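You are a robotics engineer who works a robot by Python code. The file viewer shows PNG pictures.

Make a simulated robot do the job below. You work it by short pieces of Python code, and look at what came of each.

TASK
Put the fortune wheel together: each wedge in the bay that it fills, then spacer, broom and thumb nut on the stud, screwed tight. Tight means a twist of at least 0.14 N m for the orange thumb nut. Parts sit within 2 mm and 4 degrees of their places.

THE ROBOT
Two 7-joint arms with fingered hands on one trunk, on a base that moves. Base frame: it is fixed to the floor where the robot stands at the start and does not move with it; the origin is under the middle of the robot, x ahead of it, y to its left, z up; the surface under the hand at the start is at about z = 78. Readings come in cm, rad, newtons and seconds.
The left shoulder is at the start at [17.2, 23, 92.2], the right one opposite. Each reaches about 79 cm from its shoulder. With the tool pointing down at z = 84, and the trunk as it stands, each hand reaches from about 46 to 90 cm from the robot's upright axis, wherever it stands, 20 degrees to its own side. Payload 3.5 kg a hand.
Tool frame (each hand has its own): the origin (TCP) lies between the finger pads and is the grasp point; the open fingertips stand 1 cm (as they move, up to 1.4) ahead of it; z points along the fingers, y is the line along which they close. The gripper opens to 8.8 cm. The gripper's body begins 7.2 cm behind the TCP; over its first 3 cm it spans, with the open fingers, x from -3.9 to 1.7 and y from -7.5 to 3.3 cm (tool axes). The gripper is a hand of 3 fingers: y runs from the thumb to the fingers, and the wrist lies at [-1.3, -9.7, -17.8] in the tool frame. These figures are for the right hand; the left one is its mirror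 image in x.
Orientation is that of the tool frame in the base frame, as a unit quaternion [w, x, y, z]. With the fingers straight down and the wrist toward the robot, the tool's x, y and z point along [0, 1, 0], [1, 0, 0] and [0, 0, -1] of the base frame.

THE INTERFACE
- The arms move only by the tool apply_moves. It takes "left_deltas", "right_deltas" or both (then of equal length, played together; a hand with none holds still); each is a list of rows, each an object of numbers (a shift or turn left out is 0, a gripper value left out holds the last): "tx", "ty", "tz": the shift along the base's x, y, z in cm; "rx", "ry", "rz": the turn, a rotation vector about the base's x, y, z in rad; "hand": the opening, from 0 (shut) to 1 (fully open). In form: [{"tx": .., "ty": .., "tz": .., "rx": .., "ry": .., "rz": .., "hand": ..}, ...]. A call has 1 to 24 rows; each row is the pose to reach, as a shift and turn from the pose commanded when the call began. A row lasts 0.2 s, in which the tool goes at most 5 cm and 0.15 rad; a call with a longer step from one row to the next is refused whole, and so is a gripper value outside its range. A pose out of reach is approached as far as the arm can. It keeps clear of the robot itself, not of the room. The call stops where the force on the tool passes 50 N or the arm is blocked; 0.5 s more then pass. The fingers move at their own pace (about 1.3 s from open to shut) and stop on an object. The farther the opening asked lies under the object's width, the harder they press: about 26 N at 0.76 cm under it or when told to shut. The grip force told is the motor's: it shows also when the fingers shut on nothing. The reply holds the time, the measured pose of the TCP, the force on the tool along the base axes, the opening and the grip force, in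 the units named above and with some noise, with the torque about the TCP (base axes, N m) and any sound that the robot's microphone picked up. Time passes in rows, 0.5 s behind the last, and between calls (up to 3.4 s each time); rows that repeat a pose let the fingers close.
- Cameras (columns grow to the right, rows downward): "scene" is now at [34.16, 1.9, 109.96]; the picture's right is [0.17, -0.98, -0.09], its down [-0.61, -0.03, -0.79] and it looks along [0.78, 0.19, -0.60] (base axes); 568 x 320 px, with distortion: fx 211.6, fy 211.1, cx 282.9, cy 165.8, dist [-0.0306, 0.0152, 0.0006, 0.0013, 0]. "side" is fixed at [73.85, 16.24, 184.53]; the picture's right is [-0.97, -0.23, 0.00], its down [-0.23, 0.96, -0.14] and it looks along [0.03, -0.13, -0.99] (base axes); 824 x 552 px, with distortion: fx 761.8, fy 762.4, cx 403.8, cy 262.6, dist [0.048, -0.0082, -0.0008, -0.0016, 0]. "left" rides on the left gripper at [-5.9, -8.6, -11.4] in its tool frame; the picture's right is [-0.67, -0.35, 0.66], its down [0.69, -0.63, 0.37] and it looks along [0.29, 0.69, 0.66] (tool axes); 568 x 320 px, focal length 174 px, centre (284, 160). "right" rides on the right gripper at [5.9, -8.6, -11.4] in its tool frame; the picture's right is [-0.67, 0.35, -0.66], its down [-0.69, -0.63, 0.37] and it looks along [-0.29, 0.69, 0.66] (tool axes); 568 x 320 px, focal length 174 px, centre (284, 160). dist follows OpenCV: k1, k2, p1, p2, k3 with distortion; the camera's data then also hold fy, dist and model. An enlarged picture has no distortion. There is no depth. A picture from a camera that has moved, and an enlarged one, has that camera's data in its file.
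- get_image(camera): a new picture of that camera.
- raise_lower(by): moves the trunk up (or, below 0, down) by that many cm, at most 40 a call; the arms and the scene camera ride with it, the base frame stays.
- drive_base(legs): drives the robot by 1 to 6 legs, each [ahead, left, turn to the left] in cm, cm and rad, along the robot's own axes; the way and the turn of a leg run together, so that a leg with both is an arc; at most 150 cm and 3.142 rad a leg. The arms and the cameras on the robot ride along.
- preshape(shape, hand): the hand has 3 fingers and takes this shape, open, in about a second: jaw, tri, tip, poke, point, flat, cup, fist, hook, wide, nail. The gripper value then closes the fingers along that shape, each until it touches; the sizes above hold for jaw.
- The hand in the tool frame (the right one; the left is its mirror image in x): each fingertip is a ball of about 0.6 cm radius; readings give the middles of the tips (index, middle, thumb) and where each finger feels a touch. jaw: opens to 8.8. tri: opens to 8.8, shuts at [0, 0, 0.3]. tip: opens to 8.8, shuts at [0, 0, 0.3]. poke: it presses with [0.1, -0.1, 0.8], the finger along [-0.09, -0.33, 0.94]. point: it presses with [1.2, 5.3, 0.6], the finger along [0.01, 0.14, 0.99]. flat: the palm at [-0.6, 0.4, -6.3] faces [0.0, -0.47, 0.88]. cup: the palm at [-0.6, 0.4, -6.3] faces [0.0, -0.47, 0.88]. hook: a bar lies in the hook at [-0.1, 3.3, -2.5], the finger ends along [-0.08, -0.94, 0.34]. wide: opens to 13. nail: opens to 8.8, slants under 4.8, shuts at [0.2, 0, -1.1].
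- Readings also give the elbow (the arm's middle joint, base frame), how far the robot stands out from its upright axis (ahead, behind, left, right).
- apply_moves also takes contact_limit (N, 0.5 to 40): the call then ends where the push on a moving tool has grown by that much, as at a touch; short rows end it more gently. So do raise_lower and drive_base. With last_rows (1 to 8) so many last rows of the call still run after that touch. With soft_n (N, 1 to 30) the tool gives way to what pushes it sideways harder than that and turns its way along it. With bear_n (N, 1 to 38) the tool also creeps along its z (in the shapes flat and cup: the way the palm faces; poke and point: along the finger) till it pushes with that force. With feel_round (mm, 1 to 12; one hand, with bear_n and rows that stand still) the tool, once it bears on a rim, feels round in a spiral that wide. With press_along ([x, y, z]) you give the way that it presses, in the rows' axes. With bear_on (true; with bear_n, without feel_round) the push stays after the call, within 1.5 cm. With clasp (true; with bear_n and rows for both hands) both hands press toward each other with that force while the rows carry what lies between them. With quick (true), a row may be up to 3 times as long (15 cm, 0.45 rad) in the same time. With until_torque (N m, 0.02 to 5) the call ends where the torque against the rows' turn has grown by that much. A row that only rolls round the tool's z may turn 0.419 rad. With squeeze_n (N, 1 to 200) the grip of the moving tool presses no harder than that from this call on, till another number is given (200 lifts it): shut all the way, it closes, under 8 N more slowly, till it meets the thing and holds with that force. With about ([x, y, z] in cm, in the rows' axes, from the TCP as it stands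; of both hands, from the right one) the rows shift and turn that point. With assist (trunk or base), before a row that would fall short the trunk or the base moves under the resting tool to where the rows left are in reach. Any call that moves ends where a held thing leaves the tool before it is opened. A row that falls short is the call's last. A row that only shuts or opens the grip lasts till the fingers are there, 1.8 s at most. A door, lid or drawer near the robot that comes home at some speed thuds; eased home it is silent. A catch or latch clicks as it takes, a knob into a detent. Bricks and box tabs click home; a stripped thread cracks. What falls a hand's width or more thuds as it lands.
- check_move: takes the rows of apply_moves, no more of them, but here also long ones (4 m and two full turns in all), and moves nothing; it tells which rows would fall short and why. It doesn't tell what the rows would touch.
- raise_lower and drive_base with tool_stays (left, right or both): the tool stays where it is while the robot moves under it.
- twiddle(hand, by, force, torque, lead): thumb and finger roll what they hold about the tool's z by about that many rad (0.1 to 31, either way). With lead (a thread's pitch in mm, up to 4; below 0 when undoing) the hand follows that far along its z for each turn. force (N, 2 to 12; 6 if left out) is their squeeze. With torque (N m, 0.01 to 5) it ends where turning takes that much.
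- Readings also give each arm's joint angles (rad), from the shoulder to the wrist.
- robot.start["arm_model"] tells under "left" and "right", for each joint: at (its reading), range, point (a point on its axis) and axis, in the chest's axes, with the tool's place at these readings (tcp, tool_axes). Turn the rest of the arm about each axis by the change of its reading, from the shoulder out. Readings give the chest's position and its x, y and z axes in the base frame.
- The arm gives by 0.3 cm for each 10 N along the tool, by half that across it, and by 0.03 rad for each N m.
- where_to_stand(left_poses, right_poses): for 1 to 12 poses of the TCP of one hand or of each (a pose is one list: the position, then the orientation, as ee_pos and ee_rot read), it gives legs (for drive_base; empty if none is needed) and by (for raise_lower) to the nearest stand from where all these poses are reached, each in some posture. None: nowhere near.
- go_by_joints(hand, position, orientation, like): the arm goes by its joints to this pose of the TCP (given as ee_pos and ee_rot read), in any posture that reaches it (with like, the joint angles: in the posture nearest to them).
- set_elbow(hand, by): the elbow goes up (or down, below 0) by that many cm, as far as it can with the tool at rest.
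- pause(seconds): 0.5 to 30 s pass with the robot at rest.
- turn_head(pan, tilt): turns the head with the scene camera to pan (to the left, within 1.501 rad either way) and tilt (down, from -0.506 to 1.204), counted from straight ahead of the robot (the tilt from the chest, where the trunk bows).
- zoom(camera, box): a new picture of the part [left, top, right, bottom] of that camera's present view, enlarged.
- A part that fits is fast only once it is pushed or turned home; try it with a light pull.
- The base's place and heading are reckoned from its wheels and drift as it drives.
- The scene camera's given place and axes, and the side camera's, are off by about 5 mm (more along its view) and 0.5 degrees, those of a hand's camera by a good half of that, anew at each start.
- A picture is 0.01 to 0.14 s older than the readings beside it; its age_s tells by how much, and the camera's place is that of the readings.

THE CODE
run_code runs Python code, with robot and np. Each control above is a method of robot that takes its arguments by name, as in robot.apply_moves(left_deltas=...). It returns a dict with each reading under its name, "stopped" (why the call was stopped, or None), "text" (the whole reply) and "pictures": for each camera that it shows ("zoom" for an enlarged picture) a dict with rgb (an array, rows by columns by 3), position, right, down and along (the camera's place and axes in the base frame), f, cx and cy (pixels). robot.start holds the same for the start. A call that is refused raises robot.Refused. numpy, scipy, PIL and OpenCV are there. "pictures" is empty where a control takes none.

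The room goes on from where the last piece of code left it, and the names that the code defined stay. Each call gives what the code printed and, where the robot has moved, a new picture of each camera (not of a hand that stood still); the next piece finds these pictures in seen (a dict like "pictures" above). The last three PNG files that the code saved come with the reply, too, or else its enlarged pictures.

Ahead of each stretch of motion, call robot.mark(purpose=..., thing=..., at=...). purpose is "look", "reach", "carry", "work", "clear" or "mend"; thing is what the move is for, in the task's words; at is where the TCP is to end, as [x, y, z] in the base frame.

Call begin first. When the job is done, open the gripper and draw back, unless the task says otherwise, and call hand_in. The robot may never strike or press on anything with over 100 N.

Request:
begin()

```text
The code runs in /workdir/runs/start0.
t: 0.0
left_ee_pos: [48.84, 31.2, 108.58]
left_ee_rot: [-0.001, 0.707, 0.707, -0.001]
left_wrist_force: [0.0, 0.3, -1.2]
left_wrist_torque: [-0.01, -0.01, 0.0]
left_grip_width: 8.77
left_grasp_force: 0.1
left_shape: jaw
left_fingertips: [[-0.5, 4.91, 0.2], [0.97, 4.96, 0.35], [-0.01, -4.97, 0.11]]
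left_joint angles: [2.447, 1.635, -0.857, 1.772, 2.779, -2.588, 1.799]
left_elbow: [28.7, 47.79, 104.6]
right_ee_pos: [54.38, -14.61, 108.24]
right_ee_rot: [-0.001, 0.707, 0.707, -0.001]
right_wrist_force: [-0.1, -0.4, 0.0]
right_wrist_torque: [-0.02, 0.0, 0.01]
right_grip_width: 8.75
right_grasp_force: 0.0
right_shape: jaw
right_fingertips: [[0.53, 4.96, 0.17], [-0.91, 5.01, 0.33], [0.02, -5.09, 0.08]]
right_joint angles: [2.827, 1.237, -1.415, 1.663, -2.124, 2.133, -2.845]
right_elbow: [33.41, -38.75, 112.32]
trunk travel left (down, up): [-2.5, 43.0]
robot x, y, heading: [-0.03, -0.24, 0.003]
stands out: [60.8, 24.9, 55.2, 45.2]
chest position: [11.46, -0.06, 91.5]
chest axes: [[0.884, -0.0003, -0.4674], [0.0, 1.0, -0.0006], [0.4674, 0.0005, 0.884]]
head pan, tilt: [0.192, 0.171]
at 0 s; pictures: scene, right, left, side
```

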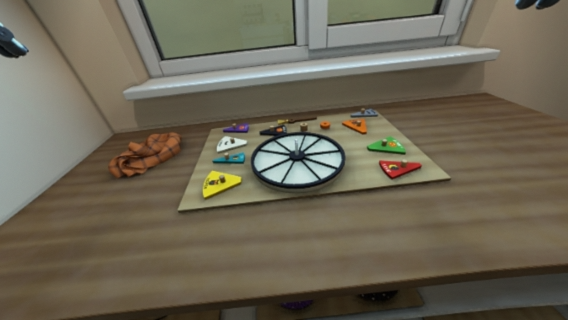

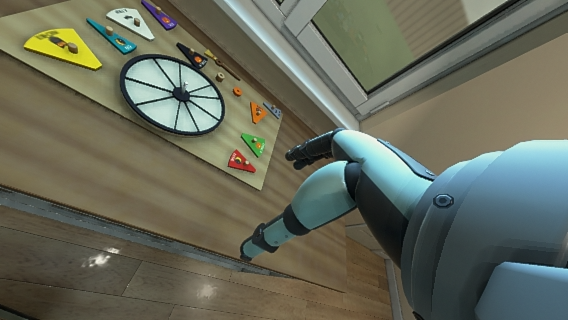

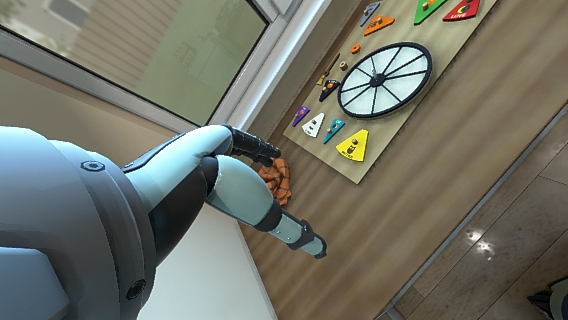

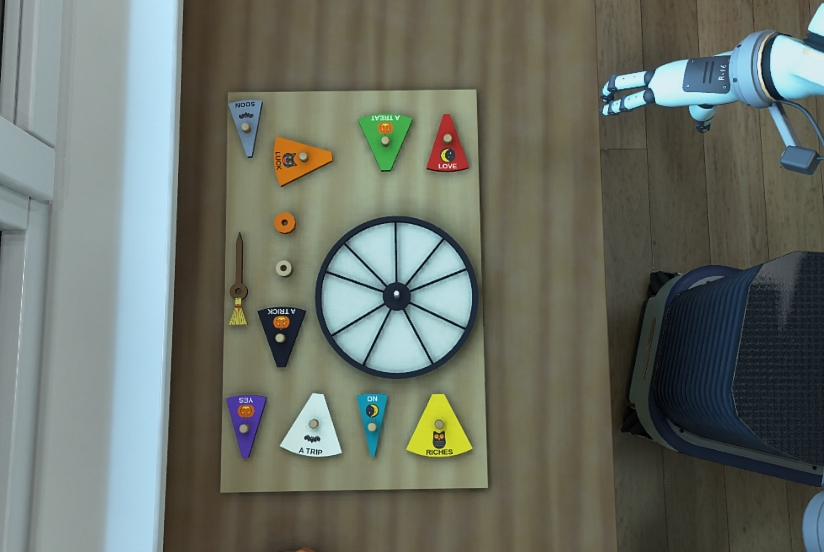

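```python
import numpy as np, cv2, pickle, os
from PIL import Image
print(robot.start.keys())
for k,v in robot.start['pictures'].items():
    print(k,{a:(b if a!='rgb' else b.shape) for a,b in v.items()})
print(robot.start['arm_model'])
z=robot.zoom(camera='side',box=[300,200,500,390])
print(z.keys()); print(z['text'])
p=z['pictures']['zoom']; print({a:(b if a!='rgb' else b.shape) for a,b in p.items()})
Z={'wheel':p}
```

```text
dict_keys(['stopped', 'text', 't', 'left_ee_pos', 'left_ee_rot', 'left_wrist_force', 'left_wrist_torque', 'left_grip_width', 'left_grasp_force', 'left_shape', 'left_fingertips', 'left_joint angles', 'left_elbow', 'right_ee_pos', 'right_ee_rot', 'right_wrist_force', 'right_wrist_torque', 'right_grip_width', 'right_grasp_force', 'right_shape', 'right_fingertips', 'right_joint angles', 'right_elbow', 'trunk travel left (down, up)', 'robot x, y, heading', 'stands out', 'chest position', 'chest axes', 'head pan, tilt', 'pictures', 'arm_model'])
scene {'position': array([ 34.16,   1.9 , 109.96]), 'right': array([ 0.1689, -0.9816, -0.0887]), 'down': array([-0.6083, -0.033 , -0.793 ]), 'along': array([ 0.7755,  0.1879, -0.6027]), 'f': 211.6, 'cx': 282.9, 'cy': 165.8, 'fy': 211.1, 'dist': array([-0.0306,  0.0152,  0.0006,  0.0013,  0.    ]), 'model': 'radial', 'age_s': 0.039, 'rgb': (320, 568, 3)}
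right {'position': array([ 45.86,  -8.77, 119.74]), 'right': array([ 0.3476, -0.6702,  0.6557]), 'down': array([-0.63 , -0.685, -0.366]), 'along': array([ 0.6945, -0.2858, -0.6604]), 'f': 173.5, 'cx': 284.0, 'cy': 160.0, 'age_s': 0.029, 'rgb': (320, 568, 3)}
left {'position': array([ 40.27,  25.31, 120.01]), 'right': array([-0.3481, -0.6697, -0.656 ]), 'down': array([-0.6293,  0.6856, -0.366 ]), 'along': array([ 0.6948,  0.2854, -0.6601]), 'f': 173.5, 'cx': 284.0, 'cy': 160.0, 'age_s': 0.044, 'rgb': (320, 568, 3)}
side {'position': array([ 73.85,  16.24, 184.53]), 'right': array([-0.9734, -0.2292,  0.    ]), 'down': array([-0.2271,  0.9644, -0.1358]), 'along': array([ 0.0311, -0.1321, -0.9907]), 'f': 761.8, 'cx': 403.8, 'cy': 262.6, 'fy': 762.4, 'dist': array([ 0.048 , -0.0082, -0.0008, -0.0016,  0.    ]), 'model': 'radial', 'age_s': 0.103, 'rgb': (552, 824, 3)}
{'left': {'at': [2.44713, 1.63555, -0.85661, 1.77186, 2.77822, -2.58815, 1.80013], 'range': [[-1.15192, 2.96706], [-0.40143, 2.56563], [-2.56563, 2.56563], [0.03491, 2.51327], [-2.86234, 2.86234], [-2.86234, 2.86234], [-3.00197, 3.00197]], 'point': [[3.5, 17.25, -0.03], [4.75, 22.95, 3.34], [6.08, 30.86, 7.49], [9.06, 48.0, 19.75], [8.85, 44.49, 28.67], [7.57, 32.34, 43.79], [12.56, 32.34, 41.47]], 'axis': [[0.0018, -0.9552, -0.296], [-0.7714, -0.1896, 0.6074], [-0.1466, -0.8759, -0.4597], [0.9885, -0.1473, -0.0346], [0.066, 0.6252, -0.7777], [-0.809, 0.196, -0.5542], [-0.907, -0.0005, 0.4212]], 'slides': [False, False, False, False, False, False, False], 'tcp': [24.49, 31.08, 32.66], 'tool_axes': [[-0.0008, 1.0, -0.0004], [0.8822, 0.0009, 0.4709], [0.4709, 0.0, -0.8822]]}, 'right': {'at': [2.82708, 1.23814, -1.41511, 1.66278, -2.12407, 2.13192, -2.84558], 'range': [[-1.15192, 2.96706], [-0.40143, 2.56563], [-2.56563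, 2.56563], [0.03491, 2.51327], [-2.86234, 2.86234], [-2.86234, 2.86234], [-3.00197, 3.00197]], 'point': [[3.51, -17.35, -0.05], [4.11, -22.95, 3.66], [5.72, -28.41, 10.67], [9.78, -38.86, 28.76], [11.04, -32.63, 35.94], [12.58, -16.14, 46.13], [17.56, -16.14, 43.81]], 'axis': [[-0.0013, -0.9555, 0.295], [0.9525, -0.091, -0.2907], [0.1791, -0.6047, 0.7761], [-0.9791, -0.0327, 0.2005], [0.079, 0.848, 0.5241], [0.3472, 0.8288, -0.4389], [0.9069, 0.0005, -0.4215]], 'slides': [False, False, False, False, False, False, False], 'tcp': [29.49, -14.86, 35.0], 'tool_axes': [[0.0001, 1.0, 0.0012], [0.8823, -0.0006, 0.4706], [0.4706, 0.0011, -0.8823]]}}
dict_keys(['stopped', 'text', '2.90 times; it has an f, cx and cy of its own', 'pictures'])
2.90 times; it has an f, cx and cy of its own
{'position': array([ 73.85,  16.24, 184.53]), 'right': array([-0.9734, -0.2292,  0.    ]), 'down': array([-0.2271,  0.9644, -0.1358]), 'along': array([ 0.0311, -0.1321, -0.9907]), 'f': 2206.1, 'cx': 422.8, 'cy': 181.0, 'age_s': 0.103, 'rgb': (549, 824, 3)}
at 0 s; pictures: 002_zoom.png
```

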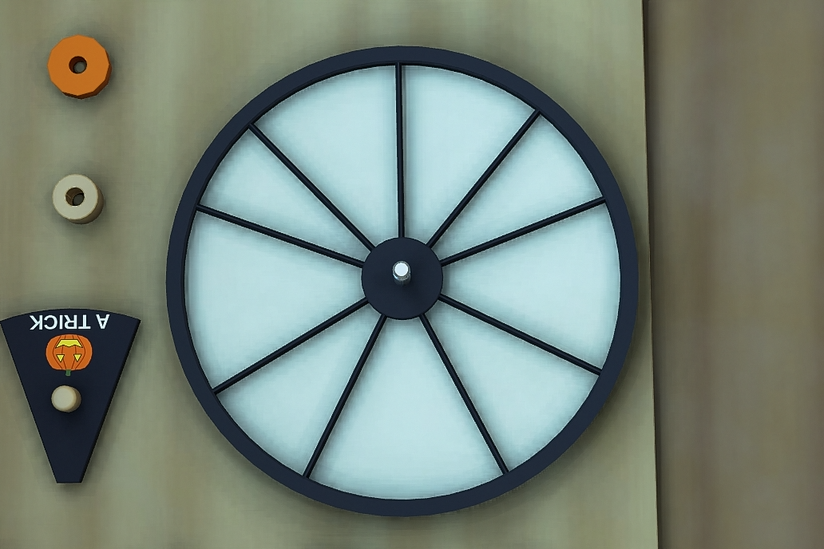

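```python
def zm(cam,box,name=None):
    z=robot.zoom(camera=cam,box=[int(b) for b in box])
    p=z['pictures']['zoom']
    if name:
        Z[name]=p
    return p
def save(p,name):
    Image.fromarray(p['rgb'] if isinstance(p,dict) else p).save(name)
zm('scene',[240,105,360,195],'sc_wheel')
zm('scene',[255,108,345,145],'sc_small')
zm('side',[215,205,345,335],'sd_small')
```

```text
at 0 s; pictures: 003_zoom.png, 004_zoom.png, 005_zoom.png
```

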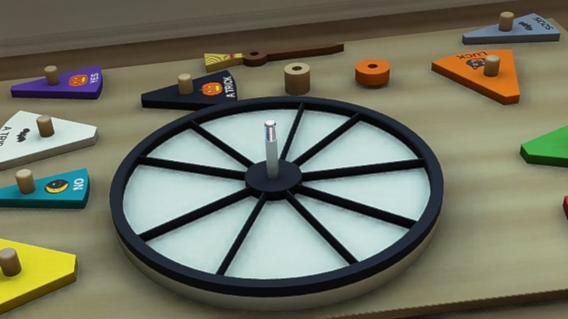

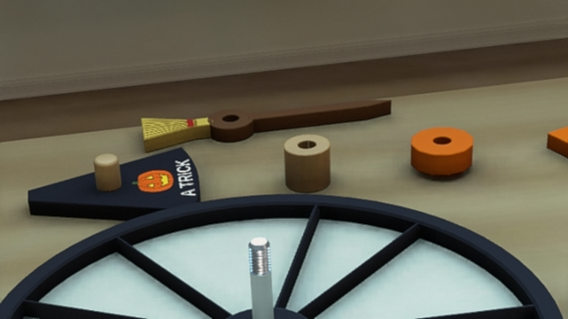

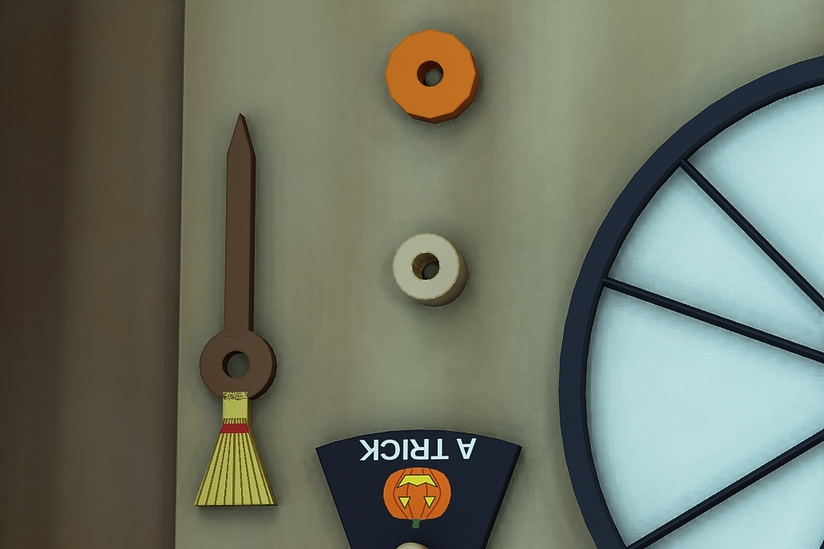

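```python
zm('side',[215,85,350,195],'sd_a')
zm('side',[345,90,482,190],'sd_b')
zm('side',[215,380,352,472],'sd_c')
```

```text
at 0 s; pictures: 006_zoom.png, 007_zoom.png, 008_zoom.png
```

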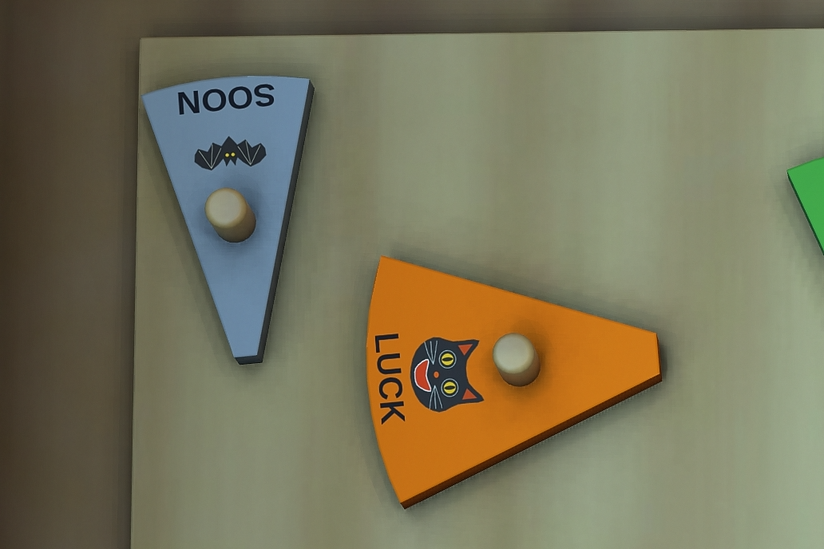

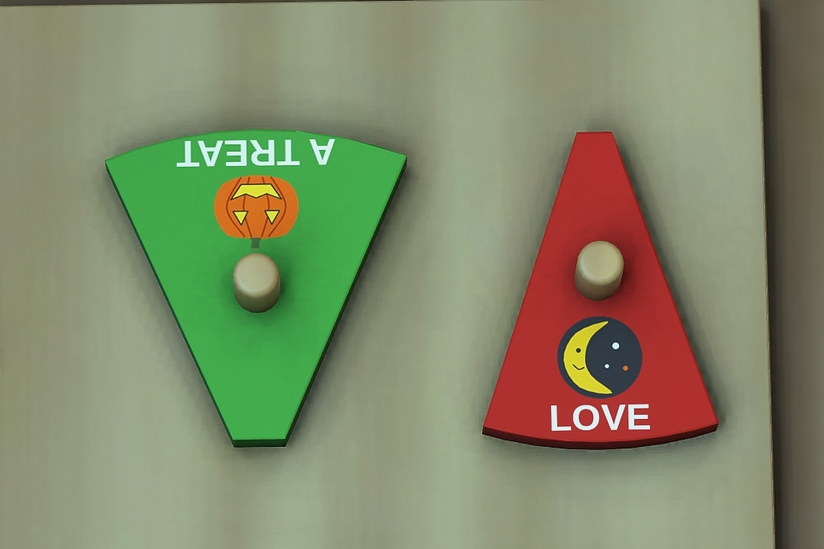

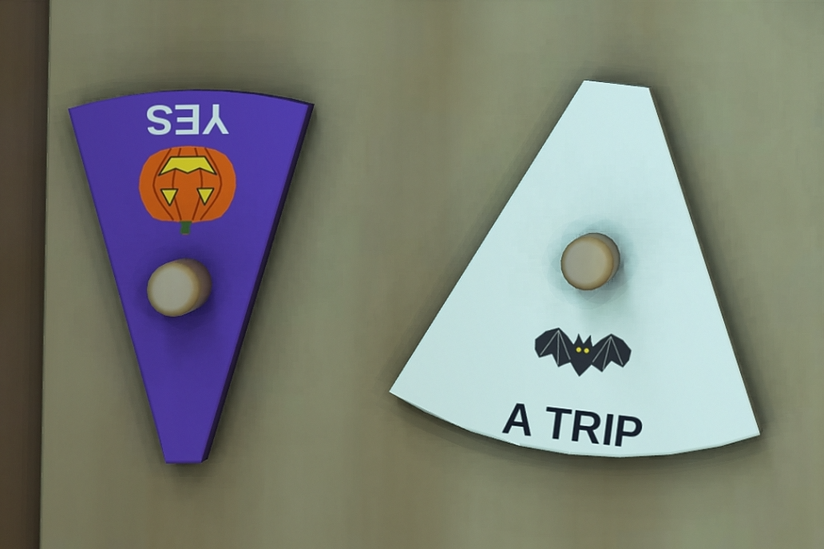

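```python
zm('side',[345,380,482,472],'sd_d')
zm('side',[215,290,352,382],'sd_e')
zm('side',[329,250,466,342],'sd_hub')
```

```text
at 0 s; pictures: 009_zoom.png, 010_zoom.png, 011_zoom.png
```

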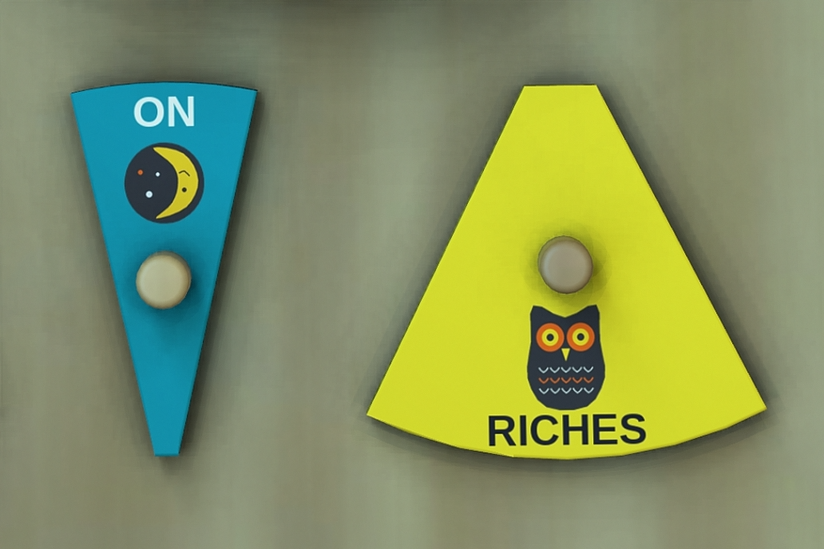

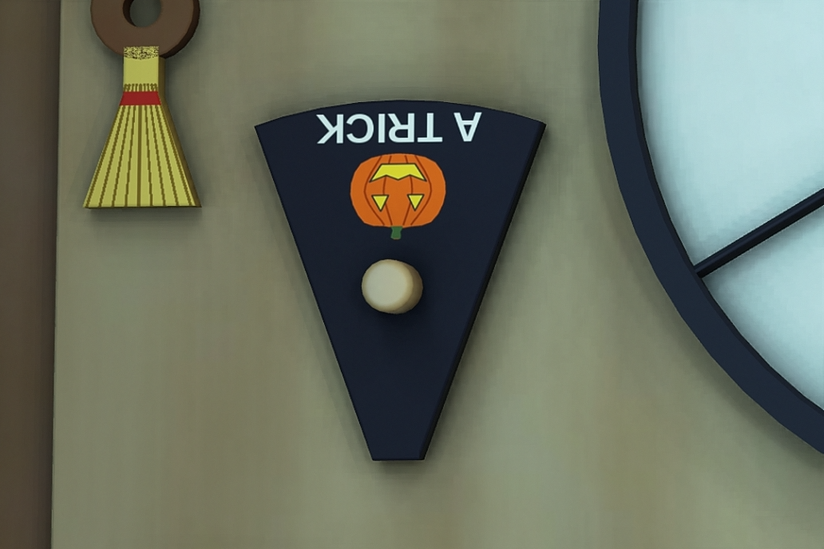

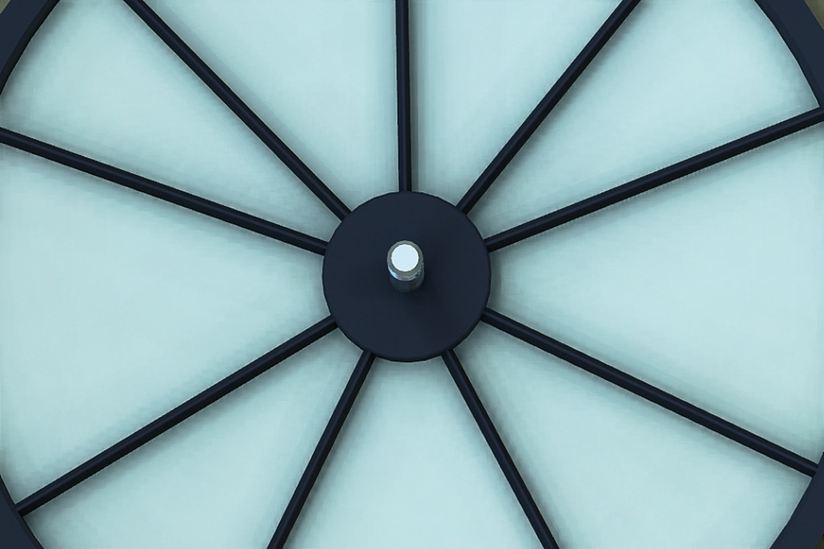

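```python
zm('scene',[195,115,290,205],'sc_left')
zm('scene',[335,100,430,185],'sc_right')
zm('right',[10,0,290,185],'r_all')
```

```text
at 0 s; pictures: 012_zoom.png, 013_zoom.png, 014_zoom.png
```

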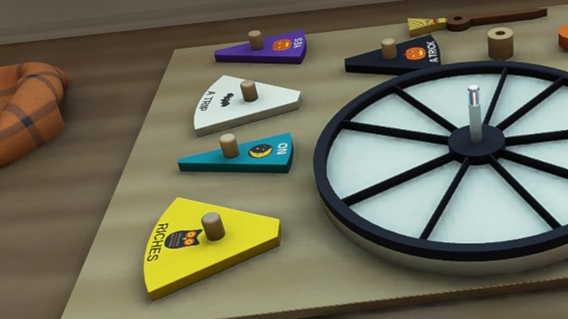

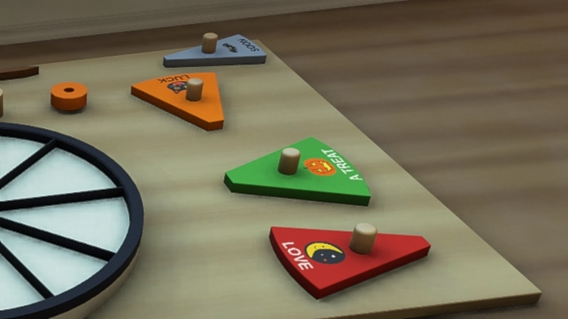

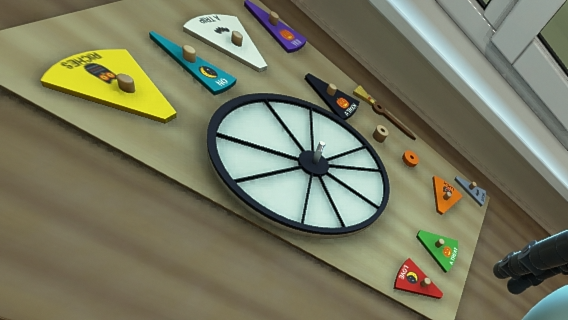

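```python
zm('left',[280,0,500,170],'l_all')
zm('scene',[252,128,347,182],'sc_hub')
zm('right',[130,45,250,135],'r_hub')
```

```text
at 0 s; pictures: 015_zoom.png, 016_zoom.png, 017_zoom.png
```

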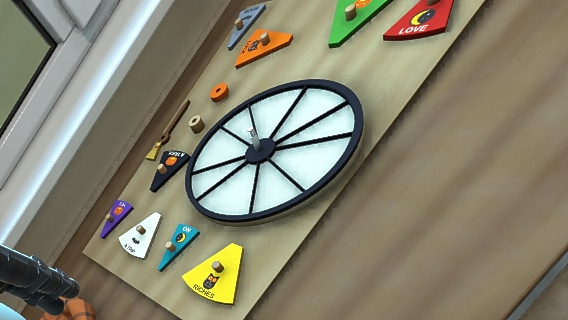

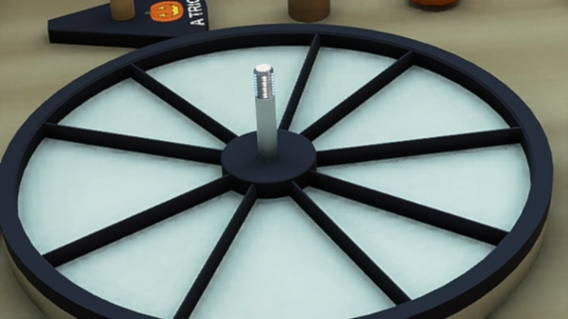

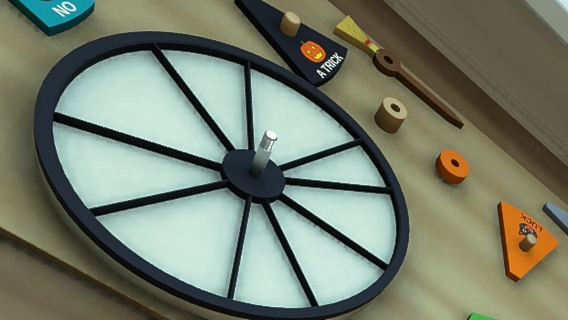

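```python
from scipy.spatial.transform import Rotation as Rot
from scipy.optimize import least_squares
np.set_printoptions(precision=3,suppress=True,linewidth=150)
def camR(p):
    M=np.array([p['right'],p['down'],p['along']]).T
    u,s,vt=np.linalg.svd(M); return u@vt
def ray(p,uv):
    d=np.array([(uv[0]-p['cx'])/p['f'],(uv[1]-p['cy'])/p.get('fy',p['f']),1.])
    d=camR(p)@d; return np.array(p['position'],float),d/np.linalg.norm(d)
def proj(p,X):
    X=np.atleast_2d(X); c=(X-np.array(p['position']))@camR(p)
    return np.stack([p['cx']+p['f']*c[:,0]/c[:,2],p['cy']+p.get('fy',p['f'])*c[:,1]/c[:,2]],1)
def onz(p,uv,z):
    o,d=ray(p,uv); return o+d*(z-o[2])/d[2]
def tri(obs):
    A=np.zeros((3,3));b=np.zeros(3)
    for p,uv in obs:
        o,d=ray(p,uv);M=np.eye(3)-np.outer(d,d);A+=M;b+=M@o
    X=np.linalg.solve(A,b)
    return X,[np.linalg.norm(np.cross(X-ray(p,uv)[0],ray(p,uv)[1])) for p,uv in obs]
print(tri([(Z['sd_hub'],(405,257)),(Z['sc_hub'],(263,68)),(Z['r_hub'],(271,135)),(Z['l_all'],(251,132))]))
print(tri([(Z['sc_hub'],(263,68)),(Z['r_hub'],(271,135)),(Z['l_all'],(251,132))]))
print('spacer',tri([(Z['sd_small'],(426,266)),(Z['sc_small'],(307,144)),(Z['r_hub'],(394,107)),(Z['l_all'],(195,122))]))
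print('nut',tri([(Z['sd_small'],(430,73)),(Z['sc_small'],(442,140)),(Z['r_hub'],(455,163)),(Z['l_all'],(218,90))]))
print('broom',tri([(Z['sd_small'],(235,364)),(Z['sc_small'],(231,118)),(Z['r_hub'],(388,59))]))
print('hub',tri([(Z['sd_hub'],(406,276)),(Z['sc_hub'],(268,155)),(Z['r_hub'],(254,173))]))
print('yellow knob',tri([(Z['sd_d'],(565,265)),(Z['sc_left'],(210,217)),(Z['r_all'],(123,78)),(Z['l_all'],(216,264))]))
print('yellow c',tri([(Z['sd_d'],(766,408)),(Z['sc_left'],(149,292)),(Z['r_all'],(41,80)),(Z['l_all'],(233,304))]))
print('red knob',tri([(Z['sd_b'],(600,262)),(Z['sc_right'],(366,229)),(Z['r_all'],(427,280))]))
```

```text
(array([76.997,  7.506, 84.874]), [np.float64(0.40685217652653055), np.float64(0.9113645883455372), np.float64(0.404457902812552), np.float64(0.1372296663679625)])
(array([77.093,  7.658, 84.777]), [np.float64(0.7737243903867042), np.float64(0.4984524866269286), np.float64(0.3181476407665424)])
spacer (array([92.918,  7.319, 80.987]), [np.float64(0.39558796547243386), np.float64(0.8881061390796245), np.float64(0.33779891993844896), np.float64(0.1880730986560497)])
nut (array([94.54 ,  0.975, 80.492]), [np.float64(0.30830311543209116), np.float64(0.883602775183838), np.float64(0.35450805064660995), np.float64(0.3685638426211007)])
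broom (array([98.466, 11.842, 79.692]), [np.float64(0.4823451716173312), np.float64(0.9068909835540637), np.float64(0.4629657003243559)])
hub (array([77.066,  7.594, 80.61 ]), [np.float64(0.4694328781548131), np.float64(0.8389267776345628), np.float64(0.42419460765115297)])
yellow knob (array([67.322, 22.88 , 81.268]), [np.float64(0.4853381373305352), np.float64(1.2852052063450448), np.float64(0.43506093757615655), np.float64(0.4653211516275098)])
yellow c (array([62.201, 24.995, 79.737]), [np.float64(0.4568930892175608), np.float64(1.3154105135126422), np.float64(0.5588356275101963), np.float64(0.36469709707299597)])
red knob (array([ 75.305, -15.963,  80.742]), [np.float64(0.28131541642940316), np.float64(0.34801575899184023), np.float64(0.23061996859619416)])
at 0 s; pictures: none, as the robot has not moved
```

```python
from scipy.ndimage import map_coordinates, gaussian_filter
def sample(img,uv):
    return np.stack([map_coordinates(img[...,c],[uv[...,1],uv[...,0]],order=1,mode='nearest') for c in range(3)],-1)
def edgepts(img,pts,nrm,w=4,sig=0.7):
    img=gaussian_filter(img.astype(float),(sig,sig,0))
    s=np.arange(-w,w+.01,0.25)
    uv=pts[:,None,:]+s[None,:,None]*nrm[:,None,:]
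    v=sample(img,uv); g=np.linalg.norm(np.gradient(v,axis=1),axis=2)
    out=[];st=[]
    for i in range(len(pts)):
        k=np.argmax(g[i]); gg=np.maximum(g[i]-0.6*g[i,k],0); m=np.abs(s-s[k])<1.6
        out.append(pts[i]+nrm[i]*np.sum(gg[m]*s[m])/max(np.sum(gg[m]),1e-9)); st.append(g[i,k])
    return np.array(out),np.array(st)
def fitline(P):
    keep=np.ones(len(P),bool)
    for it in range(4):
        c=P[keep].mean(0); u,s,vt=np.linalg.svd(P[keep]-c); n=vt[1]; r=(P-c)@n
        keep=np.abs(r)<max(2.0*np.median(np.abs(r))*1.48,0.15)
    return np.r_[n,-n@c],np.std(r[keep])
def refline(img,a,b,w=2.5,m=0.08,n=40):
    a=np.array(a,float);b=np.array(b,float)
    t=np.linspace(m,1-m,n)[:,None]; d=(b-a)/np.linalg.norm(b-a); nn=np.tile([-d[1],d[0]],(n,1))
    P,_=edgepts(img,a+t*(b-a),nn,w); return fitline(P)
def inter(l1,l2):
    x=np.cross(l1,l2); return x[:2]/x[2]
W0={'soon':('sd_a',[(235,357),(260,355),(309,79),(142,95)],(226,207)),
'luck':('sd_a',[(657,333),(659,374),(402,503),(381,256)],(514,354)),
'treat':('sd_b',[(233,439),(286,439),(406,155),(105,160)],(257,275)),
'love':('sd_b',[(577,132),(611,131),(718,424),(483,428)],(600,262)),
'yes':('sd_c',[(166,463),(202,461),(308,103),(69,109)],(174,290)),
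'trip':('sd_c',[(584,81),(649,88),(759,434),(390,392)],(587,262)),
'no':('sd_d',[(154,455),(179,455),(256,90),(71,93)],(163,281)),
'riches':('sd_d',[(524,86),(597,85),(766,408),(367,414)],(565,265)),
'trick':('sd_e',[(373,460),(421,459),(541,122),(255,126)],(388,286))}
def ang(v): return np.degrees(np.arctan2(v[1],v[0]))
for n,(im,c,k) in W0.items():
    p=Z[im]
    la,sa=refline(p['rgb'],c[0],c[3]); lb,sb=refline(p['rgb'],c[1],c[2]); li,si=refline(p['rgb'],c[0],c[1],m=.2,n=12)
    def snap(l,q): q=np.array(q,float); return q-l[:2]*(l[:2]@q+l[2])
    cc=[inter(la,li),inter(lb,li),snap(lb,c[2]),snap(la,c[3])]
    X=np.array([onz(p,q,79.4) for q in cc]); K=onz(p,k,80.9)
    apex=onz(p,inter(la,lb),79.4)
    da=X[3]-X[0];db=X[2]-X[1]
    a=np.degrees(np.arccos(da@db/np.linalg.norm(da)/np.linalg.norm(db)))
    ax=da/np.linalg.norm(da)+db/np.linalg.norm(db);ax/=np.linalg.norm(ax)
    print(n,'ang %.1f dir %.1f'%(a,ang(ax)),'knob',K,'inner %.2f'%((X[:2].mean(0)-apex)@ax),'side %.2f %.2f'%(np.linalg.norm(da),np.linalg.norm(db)),'knob from inner %.2f lat %.2f'%((K-X[:2].mean(0))@ax,np.cross(ax,K-apex)[2]),'res %.2f %.2f %.2f'%(sa,sb,si))
p=Z['wheel']
sp=[(399,65),(538,112),(606,201),(601,372),(506,474),(306,476),(215,391),(198,208),(251,125)]
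C=onz(p,(402,278),80.4)
A=np.array([ang(onz(p,s,80.4)-C) for s in sp]); print(C,A,[np.linalg.norm(onz(p,s,80.4)-C).round(2) for s in sp])
print((np.roll(A,-1)-A)%360)
```

```text
soon ang 29.5 dir -70.9 knob [103.135 -11.23   80.9  ] inner 1.25 side 8.22 8.21 knob from inner 3.89 lat -0.05 res 0.06 0.11 0.06
luck ang 43.5 dir 18.8 knob [94.217 -8.967 80.9  ] inner 1.49 side 8.16 8.12 knob from inner 3.89 lat 0.07 res 0.05 0.07 0.06
treat ang 47.0 dir -75.9 knob [ 83.578 -13.837  80.9  ] inner 1.53 side 8.14 8.16 knob from inner 3.88 lat -0.04 res 0.09 0.08 0.04
love ang 36.5 dir 104.1 knob [ 75.163 -16.169  80.9  ] inner 1.37 side 8.26 8.24 knob from inner 3.96 lat -0.01 res 0.04 0.05 0.05
yes ang 33.0 dir -75.9 knob [92.694 28.938 80.9  ] inner 1.32 side 8.19 8.26 knob from inner 3.91 lat -0.05 res 0.06 0.06 0.04
trip ang 50.5 dir 96.8 knob [83.896 26.238 80.9  ] inner 1.57 side 8.13 8.12 knob from inner 3.89 lat 0.02 res 0.08 0.06 0.07
no ang 26.0 dir -75.9 knob [76.158 24.869 80.9  ] inner 1.12 side 8.24 8.25 knob from inner 3.94 lat -0.03 res 0.05 0.07 0.03
riches ang 54.0 dir 104.1 knob [67.549 22.484 80.9  ] inner 1.60 side 8.08 8.09 knob from inner 3.89 lat -0.03 res 0.08 0.08 0.09
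trick ang 38.6 dir -75.3 knob [91.079 16.268 80.9  ] inner 1.67 side 8.18 8.13 knob from inner 3.91 lat -0.03 res 0.08 1.34 0.07
[77.016  7.09  80.4  ] [ -75.872 -115.94  -145.999  167.906  131.18    77.517   44.497   -5.739  -32.184] [np.float64(10.26), np.float64(10.28), np.float64(10.38), np.float64(10.37), np.float64(10.41), np.float64(10.32), np.float64(10.28), np.float64(10.27), np.float64(10.3)]
[319.932 329.941 313.906 323.274 306.337 326.98  309.764 333.555 316.312]
at 0 s; pictures: none, as the robot has not moved
```

```python
zm('scene',[140,250,480,320],'sc_under')
zm('side',[560,220,824,520],'sd_base')
zm('left',[340,140,568,320],'l_under')
def Rz(a): return Rot.from_euler('z',a,degrees=True).as_matrix()
R0=np.array([[0,1,0],[1,0,0],[0,0,-1.]]).T
def quat(R):
    q=Rot.from_matrix(R).as_quat(); return [float(q[3]),float(q[0]),float(q[1]),float(q[2])]
def q2R(q): return Rot.from_quat([q[1],q[2],q[3],q[0]]).as_matrix()
def pose(x,y,z,yaw): return [x,y,z]+quat(Rz(yaw)@R0)
r=robot.where_to_stand(right_poses=[pose(103,-11,80.3,30),pose(75,-16,80.3,0),pose(77,7,85,30),pose(94.5,1,80,20)],left_poses=[pose(92.7,29,80.3,-50),pose(98.5,12,79.5,0),pose(67.5,22.5,80.3,0),pose(77,7,85,0)])
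print(r['text'])
```

```text
legs: None
by: None
at 0 s; pictures: scene, side, 018_zoom.png, 019_zoom.png, 020_zoom.png
```

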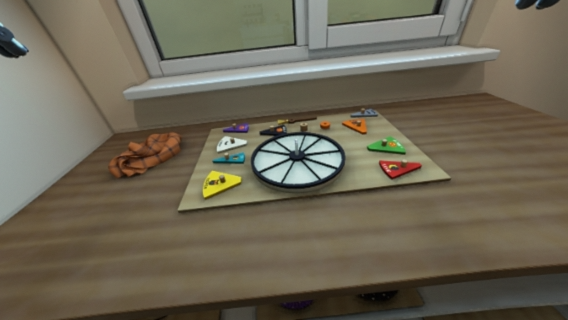

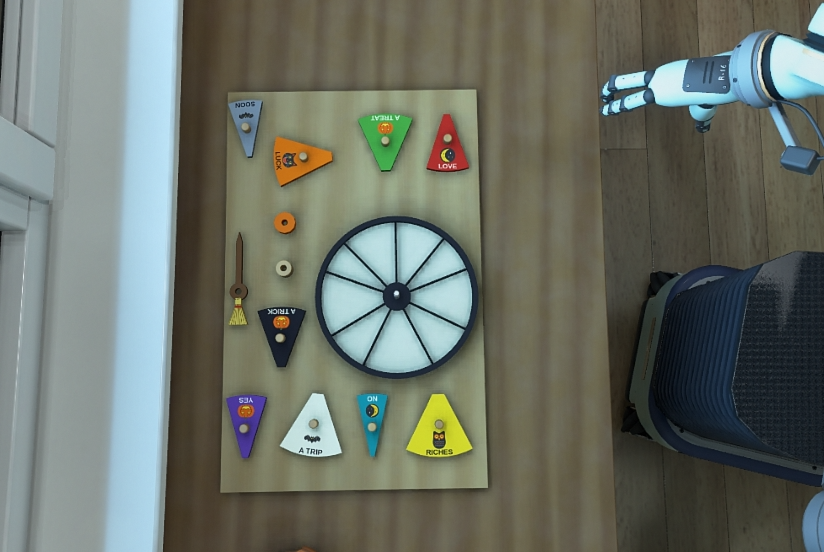

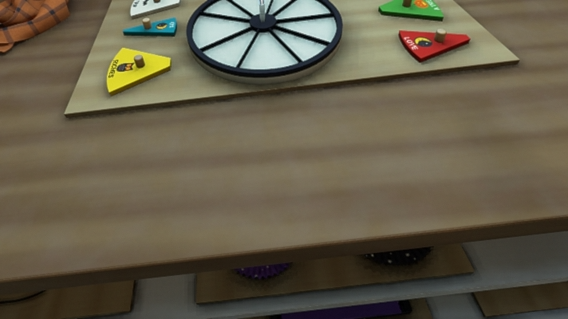

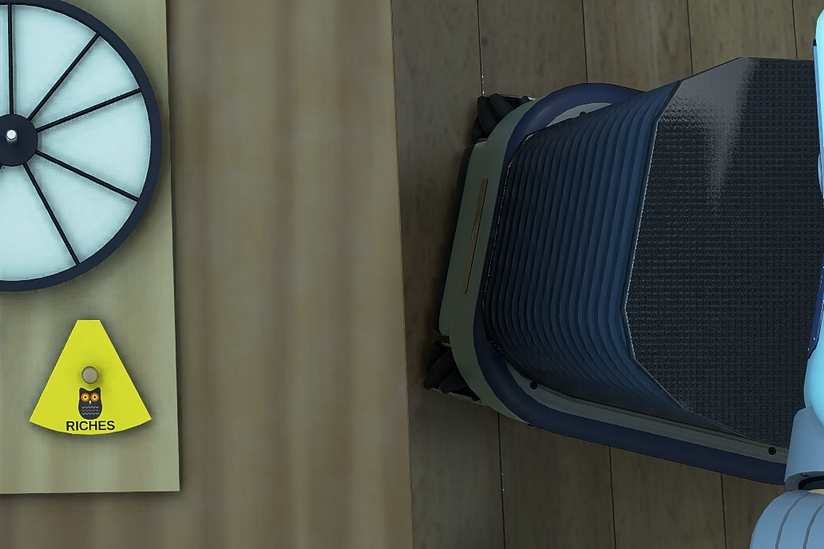

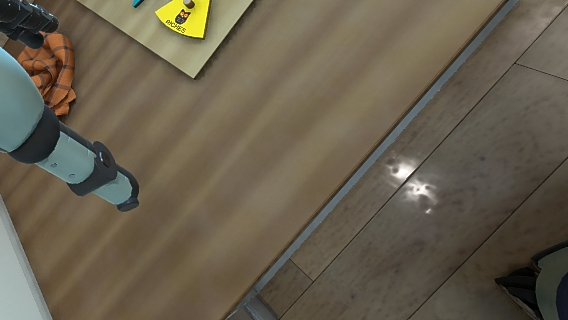

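```python
for nm,kw in [('soon0',dict(right_poses=[pose(103,-11,80.3,0)])),('soon30',dict(right_poses=[pose(103,-11,80.3,30)])),('yes',dict(left_poses=[pose(92.7,29,80.3,0)])),('yes-50',dict(left_poses=[pose(92.7,29,80.3,-50)])),('broom',dict(left_poses=[pose(98.5,12,79.5,0)])),('broomR',dict(right_poses=[pose(98.5,12,79.5,14)])),('love',dict(right_poses=[pose(75,-16,80.3,0)])),('rich',dict(left_poses=[pose(67.5,22.5,80.3,0)])),
  ('both',dict(right_poses=[pose(103,-11,80.3,14)],left_poses=[pose(98.5,12,79.5,0)]))]:
    r=robot.where_to_stand(**kw); print(nm,r['text'].replace('\n',' '))
p=Z['sd_base']
for uv,z in [((440,300),10),((462,160),10),((425,385),8),((478,97),8),((487,300),25),((627,310),55),((627,310),65),((392,10),78),((412,540),78)]:
    print(uv,z,onz(p,uv,z))
p=Z['l_under']
for uv in [(515,3),(255,290)]:
    for z in [0,20,40,60,78]: print(uv,z,onz(p,uv,z))
```

```text
soon0 legs: [[22.5, -15.0, 0.0], [0.0, 0.0, 0.524]] by: 0.0
soon30 legs: [[22.5, -15.0, 0.0], [0.0, 0.0, 0.524]] by: 0.0
yes legs: [[15.0, 7.5, 0.0], [0.0, 0.0, -0.262]] by: 0.0
yes-50 legs: [[15.0, 7.5, 0.0], [0.0, 0.0, -0.524]] by: 0.0
broom legs: [[15.0, 0.0, 0.0], [0.0, 0.0, -0.524]] by: 0.0
broomR legs: [[22.5, 7.5, 0.0], [0.0, 0.0, 0.262]] by: 0.0
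love legs: [[7.5, 0.0, 0.0]] by: 0.0
rich legs: [] by: 0.0
both legs: [[30.0, -30.0, 0.0], [0.0, 0.0, 0.262]] by: 0.0
(440, 300) 10 [23.393  8.06  10.   ]
(462, 160) 10 [24.001 -9.491 10.   ]
(425, 385) 8 [22.646 18.562  8.   ]
(478, 97) 8 [ 22.96 -18.11   8.  ]
(487, 300) 25 [22.592  7.554 25.   ]
(627, 310) 55 [19.65   7.149 55.   ]
(627, 310) 65 [23.834  7.851 65.   ]
(392, 10) 78 [50.857 -9.617 78.   ]
(412, 540) 78 [41.745 28.798 78.   ]
(515, 3) 0 [ 59.324 -32.956   0.   ]
(515, 3) 20 [ 56.149 -23.246  20.   ]
(515, 3) 40 [ 52.973 -13.536  40.   ]
(515, 3) 60 [49.798 -3.825 60.   ]
(515, 3) 78 [46.94   4.914 78.   ]
(255, 290) 0 [36.689 63.343  0.   ]
(255, 290) 20 [37.286 57.005 20.   ]
(255, 290) 40 [37.883 50.667 40.   ]
(255, 290) 60 [38.48  44.328 60.   ]
(255, 290) 78 [39.017 38.624 78.   ]
at 0 s; pictures: scene, side
```

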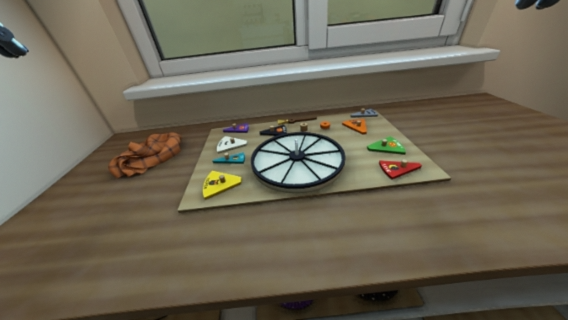

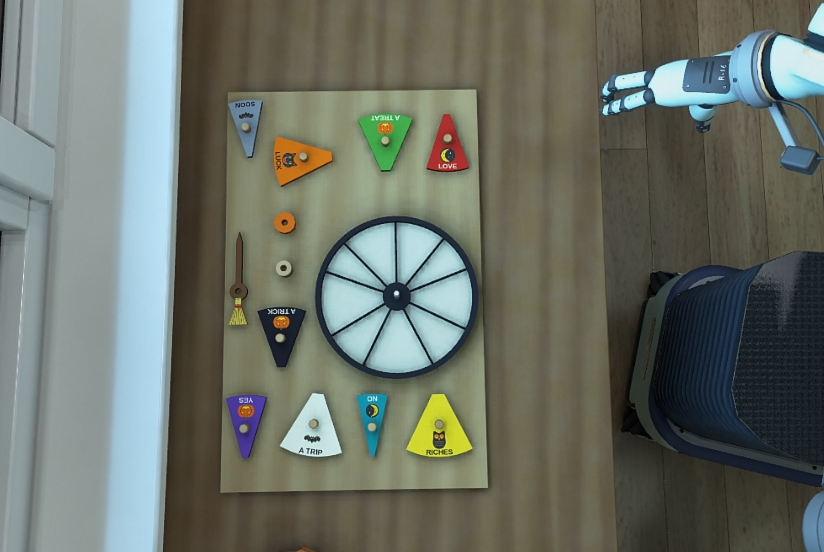

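```python
S0=robot.start['pictures']
def undist(p,uv):
    if 'dist' not in p: return uv
    K=np.array([[p['f'],0,p['cx']],[0,p['fy'],p['cy']],[0,0,1]])
    return cv2.undistortPoints(np.array([[uv]],float),K,np.array(p['dist']),P=K)[0,0]
TH=14.1
U=Rz(TH)[:,0];V=Rz(TH)[:,1]
for z in [84,86,88,90,92]:
    a=onz(S0['side'],undist(S0['side'],(173,275)),z); b=onz(S0['scene'],undist(S0['scene'],(300,71)),z); c=onz(S0['scene'],undist(S0['scene'],(300,79)),z)
    print(z,a@U,b@U,c@U)
AM=robot.start['arm_model']
def fk_chest(h,q,full=False):
    m=AM[h]; R=np.eye(3);t=np.zeros(3); pts=[];axs=[]
    for i in range(7):
        a=np.array(m['axis'][i]);a=a/np.linalg.norm(a);p=np.array(m['point'][i])
        pts.append(R@p+t);axs.append(R@a)
        Ri=Rot.from_rotvec(a*(q[i]-m['at'][i])).as_matrix()
        t=t+R@(p-Ri@p);R=R@Ri
    T=np.array(m['tool_axes']).T
    if full: return R@np.array(m['tcp'])+t,R@T,np.array(pts),np.array(axs)
    return R@np.array(m['tcp'])+t,R@T
CP=np.array(robot.start['chest position']);CA=np.array(robot.start['chest axes']).T
for h in ['left','right']:
    p,R=fk_chest(h,AM[h]['at']); print(CP+CA@p,(CA@R).round(2).tolist())
def ik(h,pos,R,q0,cp,ca,it=60):
    m=AM[h];lo,hi=np.array(m['range']).T; q=np.array(q0,float)
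    pt=ca.T@(np.array(pos)-cp);Rt=ca.T@R
    for k in range(it):
        p,Rc,pts,axs=fk_chest(h,q,True)
        e=np.r_[pt-p,30*Rot.from_matrix(Rt@Rc.T).as_rotvec()]
        if np.linalg.norm(e)<0.03:break
        J=np.vstack([np.cross(axs,p-pts).T,30*axs.T])
        w=np.ones(7)
        for _ in range(3):
            Jw=J*w; dq=w*(Jw.T@np.linalg.solve(Jw@Jw.T+1.0*np.eye(6),e))
            bad=((q+dq>hi-0.03)&(dq>0))|((q+dq<lo+0.03)&(dq<0))
            if not bad.any():break
            w[bad]=0.01
        dq*=min(1,0.3/np.abs(dq).max()); q=np.clip(q+dq,lo+0.02,hi-0.02)
    return q,np.linalg.norm(e)
KN={n:onz(Z[im],k,80.9) for n,(im,c,k) in W0.items()}
DIR0=dict(soon=-70.9,luck=18.8,treat=-75.9,love=104.1,yes=-75.9,trip=96.8,no=-75.9,riches=104.1,trick=-75.3)
BAY=dict(soon=-130.65,luck=-54.15,treat=-168.9,love=149.35,yes=60.6,trip=18.85,no=-19.4,riches=104.1,trick=-95.9)
WA=dict(soon=29.5,luck=43.5,treat=47,love=36.5,yes=33,trip=50.5,no=26,riches=54,trick=40)
def yawrange(h,pos,base):
    Rb=Rz(base[2]);cp=Rb@CP+np.array([base[0],base[1],0]);ca=Rb@CA
    p0,Rs=fk_chest(h,AM[h]['at']);p0=cp+ca@p0
    best=None
    for y0 in ([0,30,-30] if h=='right' else [0,-30,30]):
        q=AM[h]['at']
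        for s in np.linspace(0,1,8)[1:]:
            q,e=ik(h,p0+(np.array(pos)-p0)*s,Rz(base[2]+y0*s)@R0,q,cp,ca)
        if e<0.2: best=y0;break
    if best is None: return None
    out=[]
    for sg in (-1,1):
        qq=q;y=best
        while abs(y)<200:
            qq,e=ik(h,pos,Rz(base[2]+y+sg*6)@R0,qq,cp,ca,25)
            if e>0.2:break
            y+=sg*6
        out.append(y+base[2])
    return np.round(out)
b=20*U+(C@V-3)*V; base=(b[0],b[1],TH);print(base)
for n in KN:
    h='right' if n in('soon','luck','treat','love') else 'left'
    pl=C+5.97*Rz(BAY[n])[:,0]; pl[2]=81.5
    print(n,h,'turn %.0f'%((BAY[n]-DIR0[n]+180)%360-180),yawrange(h,[*KN[n][:2],80.2],base),yawrange(h,pl,base))
for n,ps in [('spacer',(92.9,7.3,80)),('nut',(94.5,1,80)),('broom',(98.5,11.8,79.3)),('stud',(77,7.3,84))]:
    print(n,yawrange('left',ps,base),yawrange('right',ps,base))
```

```text
84 105.89696156798206 143.23066009033818 129.2394854984054
86 105.29384597168645 134.78405273087608 121.87078064987803
88 104.69073037539084 126.33744537141399 114.50207580135068
90 104.08761477909525 117.89083801195191 107.13337095282333
92 103.48449918279964 109.44423065248985 99.76466610429598
[ 48.374  31.029 108.906] [[-0.0, 1.0, 0.0], [1.0, 0.0, -0.0], [-0.0, 0.0, -1.0]]
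[ 53.888 -14.911 108.665] [[0.0, 1.0, 0.0], [1.0, -0.0, 0.0], [0.0, 0.0, -1.0]]
(np.float64(23.02380900009633), np.float64(-9.564878688597354), 14.1)
soon right turn -60 [-70.  26.] [-190.   74.]
luck right turn -73 [-112.   38.] [-190.   62.]
treat right turn -93 [-190.   50.] [-190.   80.]
love right turn 45 [20. 56.] [-190.   80.]
yes left turn 136 [-58.  98.] [-118.   98.]
trip left turn -78 [-100.  110.] [-118.   92.]
no left turn 56 [-100.  104.] [-124.   86.]
riches left turn 0 [-100.   68.] [-112.   92.]
trick left turn -21 [-88. 104.] [-130.   80.]
spacer [-82.  80.] [-52.  50.]
nut [-70.  56.] [-70.  44.]
broom [-46.  50.] [-10.  32.]
stud [-118.   86.] [-190.   68.]
at 0 s; pictures: none, as the robot has not moved
```

```python
b=19.5*U+(C@V-3)*V
th=np.radians(TH)-0.003
Vm=np.array([[np.sin(th)/th,-(1-np.cos(th))/th],[(1-np.cos(th))/th,np.sin(th)/th]])
al=np.linalg.solve(Vm,b[:2]-np.array([-0.03,-0.24])); print(al,th)
endR=b+Rz(TH)@np.array([54.38,-14.4,0]);endR[2]=108.2
robot.mark(purpose='reach',thing='wedges and wheel',at=[float(x) for x in endR])
r=robot.drive_base(legs=[[float(al[0]),float(al[1]),float(th)]])
print(r['text'])
r=robot.turn_head(pan=0.03,tilt=0.38)
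print(r['text'])
ST=r
```

```text
[ 21.309 -12.143] 0.24309142453120045
t: 2.4
left_ee_pos: [61.6, 33.26, 108.56]
left_ee_rot: [0.0, 0.611, 0.791, -0.001]
left_wrist_force: [-0.2, -0.9, -0.6]
left_wrist_torque: [-0.03, 0.02, -0.01]
left_grip_width: 8.77
left_grasp_force: 0.0
left_shape: jaw
left_fingertips: [[-0.5, 4.91, 0.2], [0.97, 4.96, 0.35], [-0.01, -4.97, 0.11]]
left_joint angles: [2.447, 1.635, -0.857, 1.772, 2.779, -2.588, 1.799]
left_elbow: [37.82, 44.33, 104.68]
right_ee_pos: [78.49, -9.88, 108.43]
right_ee_rot: [-0.002, 0.612, 0.79, -0.001]
right_wrist_force: [0.0, -0.2, 0.2]
right_wrist_torque: [-0.02, -0.05, -0.01]
right_grip_width: 8.76
right_grasp_force: 0.0
right_shape: jaw
right_fingertips: [[0.53, 4.96, 0.17], [-0.91, 5.01, 0.33], [0.02, -5.09, 0.08]]
right_joint angles: [2.829, 1.237, -1.415, 1.662, -2.124, 2.135, -2.847]
right_elbow: [64.29, -38.46, 112.45]
trunk travel left (down, up): [-2.5, 42.9]
robot x, y, heading: [22.32, -9.27, 0.256]
stands out: [60.8, 25.6, 55.2, 45.2]
chest position: [33.21, -6.26, 91.45]
chest axes: [[0.8558, 0.2222, -0.4671], [-0.2516, 0.9678, -0.0007], [0.4519, 0.1181, 0.8842]]
head pan, tilt: [0.192, 0.171]
t: 3.5
left_ee_pos: [61.63, 33.26, 108.53]
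left_ee_rot: [0.0, 0.611, 0.791, -0.001]
left_wrist_force: [-0.3, 0.3, 0.8]
left_wrist_torque: [-0.01, 0.03, -0.01]
left_grip_width: 8.77
left_grasp_force: 0.1
left_shape: jaw
left_fingertips: [[-0.5, 4.91, 0.2], [0.97, 4.96, 0.35], [-0.01, -4.97, 0.11]]
left_joint angles: [2.447, 1.635, -0.857, 1.77, 2.779, -2.588, 1.799]
left_elbow: [37.82, 44.33, 104.68]
right_ee_pos: [78.53, -9.89, 108.39]
right_ee_rot: [-0.002, 0.612, 0.79, -0.001]
right_wrist_force: [-0.2, 0.4, 0.2]
right_wrist_torque: [0.01, 0.01, 0.01]
right_grip_width: 8.76
right_grasp_force: 0.1
right_shape: jaw
right_fingertips: [[0.53, 4.96, 0.17], [-0.91, 5.01, 0.33], [0.02, -5.09, 0.08]]
right_joint angles: [2.827, 1.237, -1.415, 1.662, -2.124, 2.133, -2.847]
right_elbow: [64.49, -38.44, 112.6]
trunk travel left (down, up): [-2.5, 42.9]
robot x, y, heading: [22.31, -9.27, 0.256]
stands out: [60.8, 25.6, 55.2, 45.2]
chest position: [33.22, -6.26, 91.44]
chest axes: [[0.8557, 0.2222, -0.4674], [-0.2516, 0.9678, -0.0006], [0.4522, 0.1181, 0.884]]
head pan, tilt: [0.031, 0.38]
at 4 s; pictures: scene, right, left, side
```

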